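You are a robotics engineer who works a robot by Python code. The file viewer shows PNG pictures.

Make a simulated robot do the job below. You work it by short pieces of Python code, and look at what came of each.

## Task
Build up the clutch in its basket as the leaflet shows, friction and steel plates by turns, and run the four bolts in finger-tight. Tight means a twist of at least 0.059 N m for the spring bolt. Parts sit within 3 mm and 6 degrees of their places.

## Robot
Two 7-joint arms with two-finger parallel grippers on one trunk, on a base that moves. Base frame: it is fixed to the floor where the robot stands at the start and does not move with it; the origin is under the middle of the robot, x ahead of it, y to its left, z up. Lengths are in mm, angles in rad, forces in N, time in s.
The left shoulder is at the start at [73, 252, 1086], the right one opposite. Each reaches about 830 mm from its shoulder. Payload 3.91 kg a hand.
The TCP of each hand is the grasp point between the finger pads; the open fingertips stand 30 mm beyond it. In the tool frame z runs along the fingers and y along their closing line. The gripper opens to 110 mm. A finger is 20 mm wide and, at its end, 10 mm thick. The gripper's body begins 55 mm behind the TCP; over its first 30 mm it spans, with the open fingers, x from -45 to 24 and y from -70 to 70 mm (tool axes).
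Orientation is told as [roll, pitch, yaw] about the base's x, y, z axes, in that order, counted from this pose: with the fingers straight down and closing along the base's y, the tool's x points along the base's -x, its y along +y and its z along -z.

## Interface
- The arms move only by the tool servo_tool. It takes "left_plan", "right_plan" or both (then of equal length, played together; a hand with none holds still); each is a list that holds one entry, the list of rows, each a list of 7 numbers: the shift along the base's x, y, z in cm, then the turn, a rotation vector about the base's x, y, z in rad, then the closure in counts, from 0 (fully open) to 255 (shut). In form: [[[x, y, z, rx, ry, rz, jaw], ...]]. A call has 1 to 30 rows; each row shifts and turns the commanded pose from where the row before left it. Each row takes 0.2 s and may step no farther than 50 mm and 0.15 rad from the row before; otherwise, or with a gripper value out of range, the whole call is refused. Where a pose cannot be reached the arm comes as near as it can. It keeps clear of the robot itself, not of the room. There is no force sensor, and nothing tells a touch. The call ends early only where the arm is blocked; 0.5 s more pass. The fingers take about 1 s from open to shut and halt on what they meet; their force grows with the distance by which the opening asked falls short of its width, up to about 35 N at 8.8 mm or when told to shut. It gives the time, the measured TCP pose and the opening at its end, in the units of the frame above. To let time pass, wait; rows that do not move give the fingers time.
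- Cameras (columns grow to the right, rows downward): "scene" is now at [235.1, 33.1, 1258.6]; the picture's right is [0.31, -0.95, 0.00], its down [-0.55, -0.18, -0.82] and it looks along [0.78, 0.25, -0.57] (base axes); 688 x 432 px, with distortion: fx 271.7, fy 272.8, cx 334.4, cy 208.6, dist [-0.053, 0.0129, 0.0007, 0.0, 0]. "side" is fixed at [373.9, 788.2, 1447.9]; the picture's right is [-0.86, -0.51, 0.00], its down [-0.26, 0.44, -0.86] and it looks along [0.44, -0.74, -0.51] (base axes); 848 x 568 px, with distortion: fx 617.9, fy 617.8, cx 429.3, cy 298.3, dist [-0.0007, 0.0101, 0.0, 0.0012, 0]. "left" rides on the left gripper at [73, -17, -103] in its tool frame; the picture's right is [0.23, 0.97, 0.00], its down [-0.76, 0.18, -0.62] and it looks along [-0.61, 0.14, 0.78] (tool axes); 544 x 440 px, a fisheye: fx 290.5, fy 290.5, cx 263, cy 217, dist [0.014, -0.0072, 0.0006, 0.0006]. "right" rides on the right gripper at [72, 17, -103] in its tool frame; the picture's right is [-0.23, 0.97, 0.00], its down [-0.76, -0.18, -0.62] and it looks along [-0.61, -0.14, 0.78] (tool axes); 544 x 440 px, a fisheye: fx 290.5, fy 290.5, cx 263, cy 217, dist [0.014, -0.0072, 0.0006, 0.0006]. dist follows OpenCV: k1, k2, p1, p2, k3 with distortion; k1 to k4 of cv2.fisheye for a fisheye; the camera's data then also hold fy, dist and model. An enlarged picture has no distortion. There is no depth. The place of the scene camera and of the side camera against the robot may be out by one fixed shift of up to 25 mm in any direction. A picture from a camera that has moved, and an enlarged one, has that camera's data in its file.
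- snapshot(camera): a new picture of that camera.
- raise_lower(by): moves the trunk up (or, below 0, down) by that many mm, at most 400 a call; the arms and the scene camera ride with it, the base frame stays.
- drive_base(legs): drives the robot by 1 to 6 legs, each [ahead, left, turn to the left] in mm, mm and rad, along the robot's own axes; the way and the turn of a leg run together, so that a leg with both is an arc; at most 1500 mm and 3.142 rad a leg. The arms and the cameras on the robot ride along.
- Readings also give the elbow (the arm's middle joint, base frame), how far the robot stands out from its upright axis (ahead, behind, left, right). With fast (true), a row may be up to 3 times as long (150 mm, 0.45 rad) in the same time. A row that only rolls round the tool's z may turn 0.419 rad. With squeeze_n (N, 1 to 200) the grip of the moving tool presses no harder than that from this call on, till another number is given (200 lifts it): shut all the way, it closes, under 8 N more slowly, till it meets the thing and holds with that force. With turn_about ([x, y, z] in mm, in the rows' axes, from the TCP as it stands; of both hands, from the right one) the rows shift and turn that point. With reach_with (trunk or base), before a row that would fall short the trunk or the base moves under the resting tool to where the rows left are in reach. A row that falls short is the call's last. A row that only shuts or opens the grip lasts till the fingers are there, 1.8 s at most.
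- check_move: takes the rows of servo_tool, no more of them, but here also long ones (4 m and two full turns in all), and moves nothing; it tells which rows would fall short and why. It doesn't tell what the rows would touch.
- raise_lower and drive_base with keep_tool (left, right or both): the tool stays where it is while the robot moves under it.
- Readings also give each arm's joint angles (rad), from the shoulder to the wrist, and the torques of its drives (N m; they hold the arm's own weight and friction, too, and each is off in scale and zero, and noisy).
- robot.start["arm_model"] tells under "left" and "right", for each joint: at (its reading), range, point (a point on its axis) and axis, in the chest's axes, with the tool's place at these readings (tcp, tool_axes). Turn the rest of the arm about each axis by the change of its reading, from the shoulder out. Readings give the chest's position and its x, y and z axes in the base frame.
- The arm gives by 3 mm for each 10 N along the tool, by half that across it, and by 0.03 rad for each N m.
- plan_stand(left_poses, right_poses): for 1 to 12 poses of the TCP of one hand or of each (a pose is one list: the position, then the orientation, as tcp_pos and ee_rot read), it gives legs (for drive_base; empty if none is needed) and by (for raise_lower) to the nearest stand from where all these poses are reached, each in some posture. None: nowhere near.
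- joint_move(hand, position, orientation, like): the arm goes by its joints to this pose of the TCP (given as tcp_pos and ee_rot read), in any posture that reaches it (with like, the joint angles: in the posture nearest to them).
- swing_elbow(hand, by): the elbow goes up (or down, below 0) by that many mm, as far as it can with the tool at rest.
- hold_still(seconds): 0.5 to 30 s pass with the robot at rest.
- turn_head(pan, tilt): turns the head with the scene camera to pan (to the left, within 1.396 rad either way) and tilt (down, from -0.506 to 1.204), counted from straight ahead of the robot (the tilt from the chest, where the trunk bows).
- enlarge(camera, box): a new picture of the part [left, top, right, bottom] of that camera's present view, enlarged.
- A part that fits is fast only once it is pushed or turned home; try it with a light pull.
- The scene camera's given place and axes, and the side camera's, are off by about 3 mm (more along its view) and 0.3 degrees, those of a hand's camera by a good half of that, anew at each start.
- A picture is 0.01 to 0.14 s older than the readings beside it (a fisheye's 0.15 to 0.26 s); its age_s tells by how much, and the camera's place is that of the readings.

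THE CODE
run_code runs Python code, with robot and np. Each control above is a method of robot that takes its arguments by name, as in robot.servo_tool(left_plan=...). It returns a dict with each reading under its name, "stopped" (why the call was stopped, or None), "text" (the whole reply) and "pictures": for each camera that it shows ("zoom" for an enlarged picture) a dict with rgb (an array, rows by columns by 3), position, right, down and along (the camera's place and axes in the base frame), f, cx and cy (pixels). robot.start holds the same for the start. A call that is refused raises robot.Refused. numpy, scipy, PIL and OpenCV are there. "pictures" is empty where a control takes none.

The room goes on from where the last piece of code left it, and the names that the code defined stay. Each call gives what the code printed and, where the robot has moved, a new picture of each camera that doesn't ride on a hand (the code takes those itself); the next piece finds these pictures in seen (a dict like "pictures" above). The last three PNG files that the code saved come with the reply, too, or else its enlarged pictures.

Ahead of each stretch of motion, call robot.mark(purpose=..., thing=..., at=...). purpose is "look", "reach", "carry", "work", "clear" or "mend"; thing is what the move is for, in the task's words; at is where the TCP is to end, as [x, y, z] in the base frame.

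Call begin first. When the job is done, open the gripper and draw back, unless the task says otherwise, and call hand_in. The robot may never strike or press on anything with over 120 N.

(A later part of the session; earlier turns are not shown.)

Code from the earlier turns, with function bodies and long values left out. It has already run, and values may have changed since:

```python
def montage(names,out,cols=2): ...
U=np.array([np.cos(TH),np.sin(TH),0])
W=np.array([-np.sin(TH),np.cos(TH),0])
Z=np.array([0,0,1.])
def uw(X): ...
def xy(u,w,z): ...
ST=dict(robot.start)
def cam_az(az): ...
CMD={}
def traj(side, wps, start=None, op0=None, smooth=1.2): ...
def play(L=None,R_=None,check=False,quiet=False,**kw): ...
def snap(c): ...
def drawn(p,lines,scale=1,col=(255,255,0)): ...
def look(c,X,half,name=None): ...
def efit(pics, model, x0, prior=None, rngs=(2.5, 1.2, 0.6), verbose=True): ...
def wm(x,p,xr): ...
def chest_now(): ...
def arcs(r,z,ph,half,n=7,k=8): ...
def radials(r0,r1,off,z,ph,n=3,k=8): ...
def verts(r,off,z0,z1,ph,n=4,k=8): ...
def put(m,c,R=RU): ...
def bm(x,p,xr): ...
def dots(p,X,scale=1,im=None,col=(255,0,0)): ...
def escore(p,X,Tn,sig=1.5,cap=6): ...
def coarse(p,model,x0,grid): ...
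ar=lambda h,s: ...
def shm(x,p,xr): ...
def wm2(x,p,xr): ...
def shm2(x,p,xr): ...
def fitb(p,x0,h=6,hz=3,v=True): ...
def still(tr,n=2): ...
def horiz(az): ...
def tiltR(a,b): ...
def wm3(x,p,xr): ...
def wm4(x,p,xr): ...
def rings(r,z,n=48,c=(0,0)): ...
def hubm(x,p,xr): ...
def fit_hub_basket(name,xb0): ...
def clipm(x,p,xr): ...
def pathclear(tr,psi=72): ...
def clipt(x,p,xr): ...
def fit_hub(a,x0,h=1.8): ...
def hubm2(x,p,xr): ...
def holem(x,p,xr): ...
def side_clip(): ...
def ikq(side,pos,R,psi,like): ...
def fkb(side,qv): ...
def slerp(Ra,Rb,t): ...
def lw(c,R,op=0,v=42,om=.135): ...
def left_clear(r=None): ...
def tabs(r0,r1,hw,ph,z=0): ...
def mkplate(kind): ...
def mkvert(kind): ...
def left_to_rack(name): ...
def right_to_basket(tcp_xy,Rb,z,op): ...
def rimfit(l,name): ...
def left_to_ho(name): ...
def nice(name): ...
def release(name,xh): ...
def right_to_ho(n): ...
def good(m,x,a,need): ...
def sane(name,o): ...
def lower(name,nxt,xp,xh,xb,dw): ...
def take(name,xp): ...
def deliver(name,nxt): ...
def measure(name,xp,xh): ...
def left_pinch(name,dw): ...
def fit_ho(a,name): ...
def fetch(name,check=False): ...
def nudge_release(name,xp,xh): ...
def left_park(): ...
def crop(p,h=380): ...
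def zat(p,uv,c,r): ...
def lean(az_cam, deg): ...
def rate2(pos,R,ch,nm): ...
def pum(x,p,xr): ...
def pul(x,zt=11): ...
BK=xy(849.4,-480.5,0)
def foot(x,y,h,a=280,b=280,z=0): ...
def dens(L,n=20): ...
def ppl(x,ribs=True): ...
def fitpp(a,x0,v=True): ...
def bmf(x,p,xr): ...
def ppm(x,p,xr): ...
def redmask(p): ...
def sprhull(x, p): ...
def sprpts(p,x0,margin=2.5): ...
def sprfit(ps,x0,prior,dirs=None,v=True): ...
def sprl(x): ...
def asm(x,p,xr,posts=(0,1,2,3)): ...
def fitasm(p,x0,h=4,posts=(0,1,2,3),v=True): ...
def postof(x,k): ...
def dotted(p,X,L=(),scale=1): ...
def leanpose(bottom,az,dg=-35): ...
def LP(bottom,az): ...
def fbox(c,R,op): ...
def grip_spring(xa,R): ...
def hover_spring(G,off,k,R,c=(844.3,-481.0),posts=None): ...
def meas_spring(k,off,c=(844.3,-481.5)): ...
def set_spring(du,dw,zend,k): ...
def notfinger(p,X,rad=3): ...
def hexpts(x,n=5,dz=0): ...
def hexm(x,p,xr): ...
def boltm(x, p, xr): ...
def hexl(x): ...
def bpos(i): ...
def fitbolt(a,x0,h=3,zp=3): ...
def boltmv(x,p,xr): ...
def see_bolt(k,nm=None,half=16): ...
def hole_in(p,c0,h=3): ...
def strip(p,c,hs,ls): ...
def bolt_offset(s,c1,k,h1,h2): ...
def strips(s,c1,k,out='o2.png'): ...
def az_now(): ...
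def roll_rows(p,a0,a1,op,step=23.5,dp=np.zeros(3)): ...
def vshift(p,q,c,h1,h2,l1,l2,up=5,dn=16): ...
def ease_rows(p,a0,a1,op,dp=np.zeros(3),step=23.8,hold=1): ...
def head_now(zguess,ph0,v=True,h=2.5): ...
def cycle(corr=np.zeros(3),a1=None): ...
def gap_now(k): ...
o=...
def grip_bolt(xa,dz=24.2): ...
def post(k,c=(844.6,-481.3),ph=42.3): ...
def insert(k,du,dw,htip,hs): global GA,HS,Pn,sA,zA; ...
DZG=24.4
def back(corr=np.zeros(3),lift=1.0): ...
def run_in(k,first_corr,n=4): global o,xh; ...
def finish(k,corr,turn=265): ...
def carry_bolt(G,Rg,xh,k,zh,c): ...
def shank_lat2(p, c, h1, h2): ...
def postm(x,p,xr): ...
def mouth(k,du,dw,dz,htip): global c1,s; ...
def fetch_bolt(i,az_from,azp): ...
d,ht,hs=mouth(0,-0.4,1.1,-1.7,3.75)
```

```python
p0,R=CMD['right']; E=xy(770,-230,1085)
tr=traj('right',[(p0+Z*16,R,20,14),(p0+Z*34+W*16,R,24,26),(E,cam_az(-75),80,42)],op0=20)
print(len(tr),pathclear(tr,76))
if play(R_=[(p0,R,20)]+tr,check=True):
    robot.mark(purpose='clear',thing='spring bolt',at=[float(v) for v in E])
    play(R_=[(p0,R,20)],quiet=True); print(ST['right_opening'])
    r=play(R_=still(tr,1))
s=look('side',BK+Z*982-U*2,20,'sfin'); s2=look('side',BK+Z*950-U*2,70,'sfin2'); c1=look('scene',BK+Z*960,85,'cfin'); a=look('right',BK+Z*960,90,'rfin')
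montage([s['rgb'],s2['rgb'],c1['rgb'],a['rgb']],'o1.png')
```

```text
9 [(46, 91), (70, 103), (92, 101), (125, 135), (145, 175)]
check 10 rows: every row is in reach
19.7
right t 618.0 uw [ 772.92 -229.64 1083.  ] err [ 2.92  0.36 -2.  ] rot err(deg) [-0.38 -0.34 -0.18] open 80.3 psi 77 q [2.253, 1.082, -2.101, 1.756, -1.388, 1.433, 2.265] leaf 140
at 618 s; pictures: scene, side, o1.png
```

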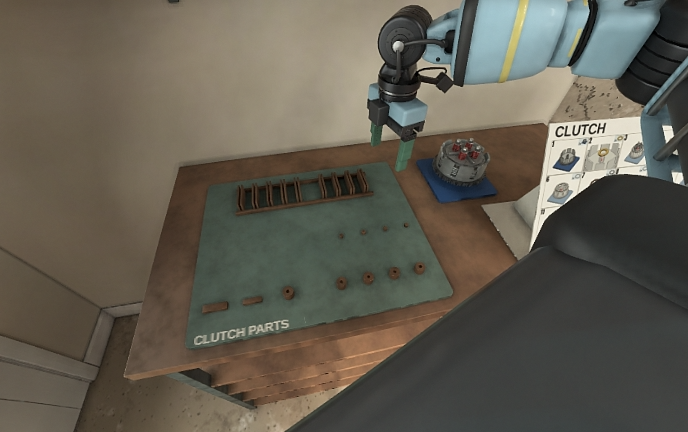

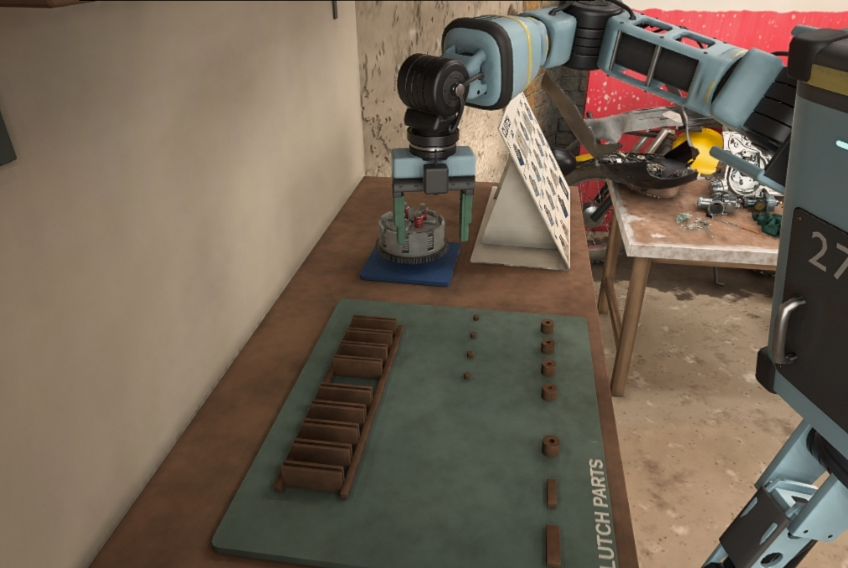

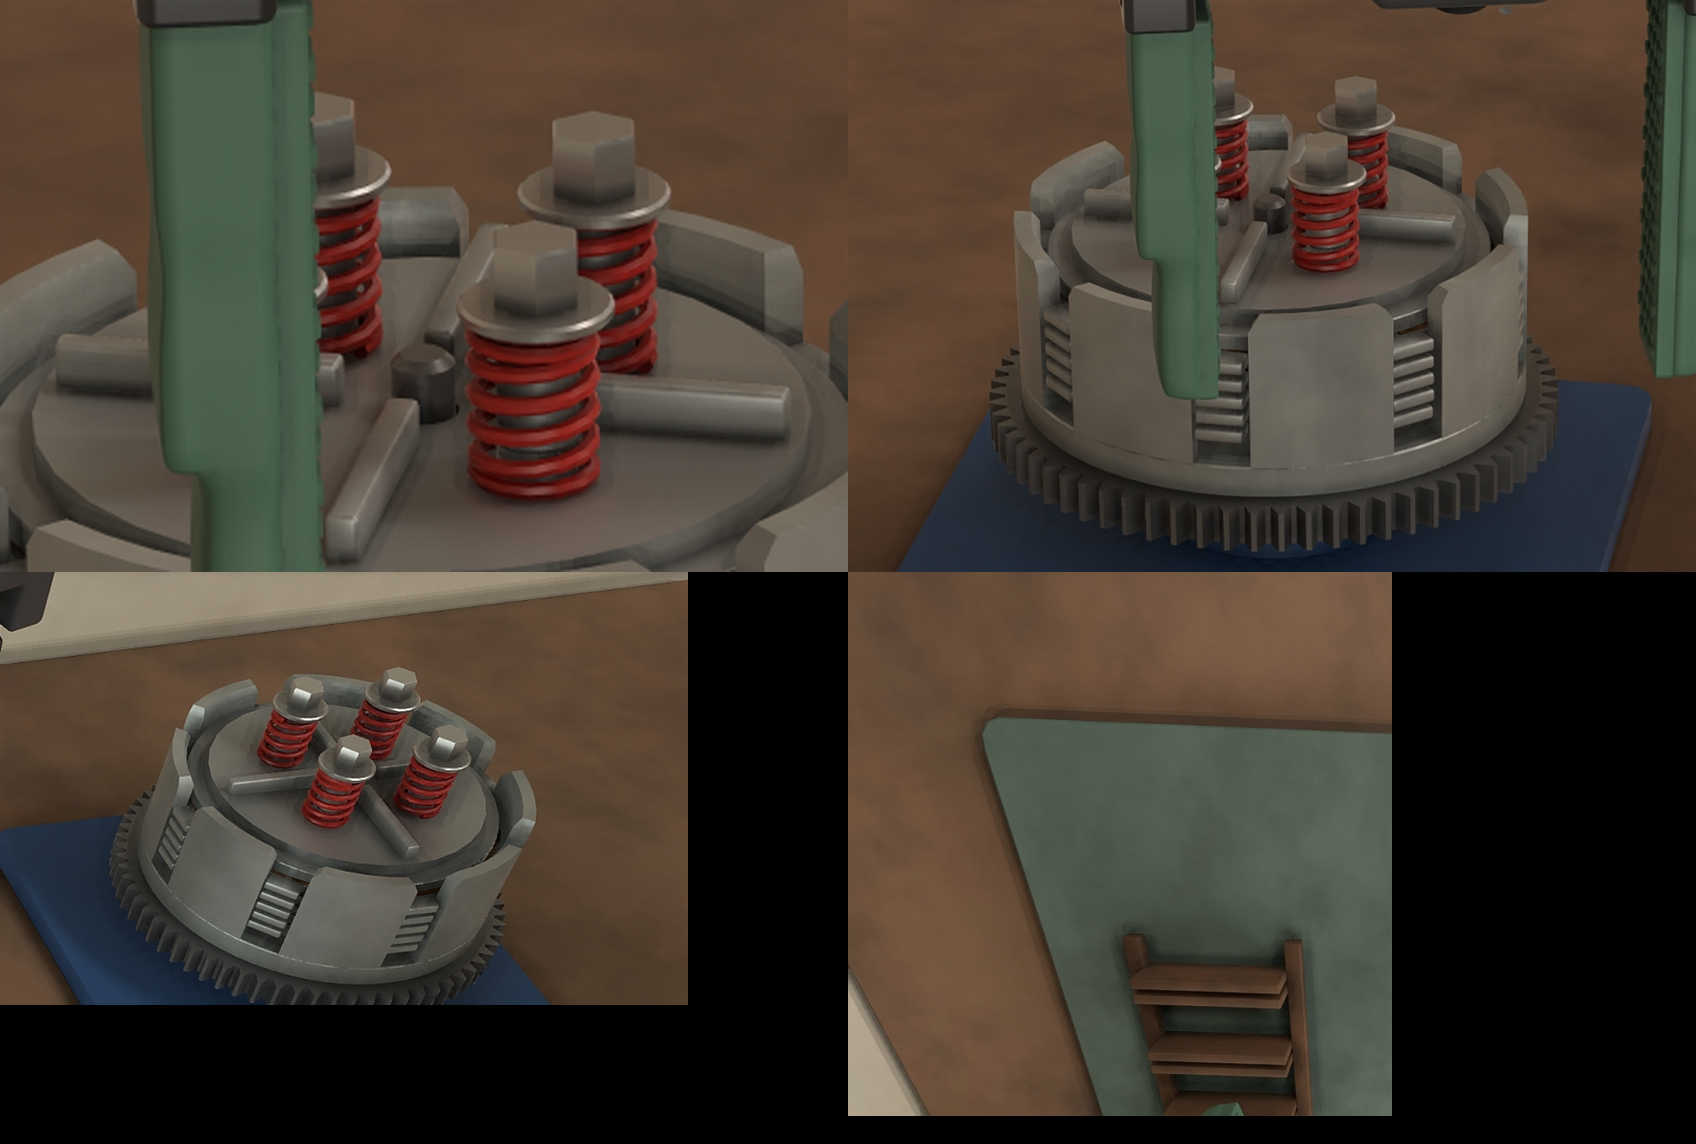

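```python
c=look('scene',BK+Z*985,45); pts=[]
for k in range(4):
    x0=[*uw(post(k,(848.4,-480.8)))[:2],996.6,8,9.35,9.44,8.55]; x=coarse(c,boltm,x0,{0:ar(2.5,.35),1:ar(2.5,.35)})
    x=efit([c],boltm,x,prior=[3,3,.001,10,.05,.05,.1],rngs=(.7,.5),verbose=False); pts.append(x); print(k,x[:4])
Q=np.array(pts)[:,:2]; cen=Q.mean(0); print('radii',np.linalg.norm(Q-cen,axis=1),'angles',np.degrees(np.arctan2(*(Q-cen).T[::-1])))
s_now=snap('side')['rgb']; s_old=robot.start['pictures']['side']['rgb']
montage([drawn(c,sum([hexl(x) for x in pts],[])),np.hstack([s_old[70:300,350:590],s_now[70:300,350:590]])],'o1.png')
```

```text
0 [ 866.27 -463.88  996.6     9.69]
1 [ 831.13 -462.49  996.6     9.96]
2 [ 829.66 -497.8   996.6     9.79]
3 [ 864.88 -499.25  996.6     9.04]
radii [24.95 24.93 24.96 24.98] angles [  42.87  132.55 -137.24  -47.44]
at 618 s; pictures: o1.png
```

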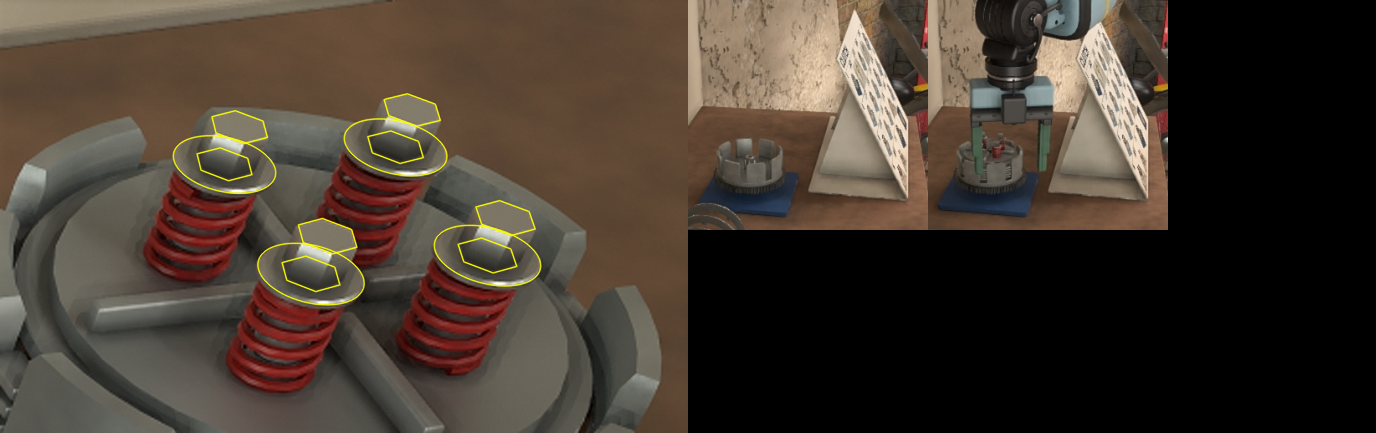

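Request:
hand_in()

```text
Handed in.
```

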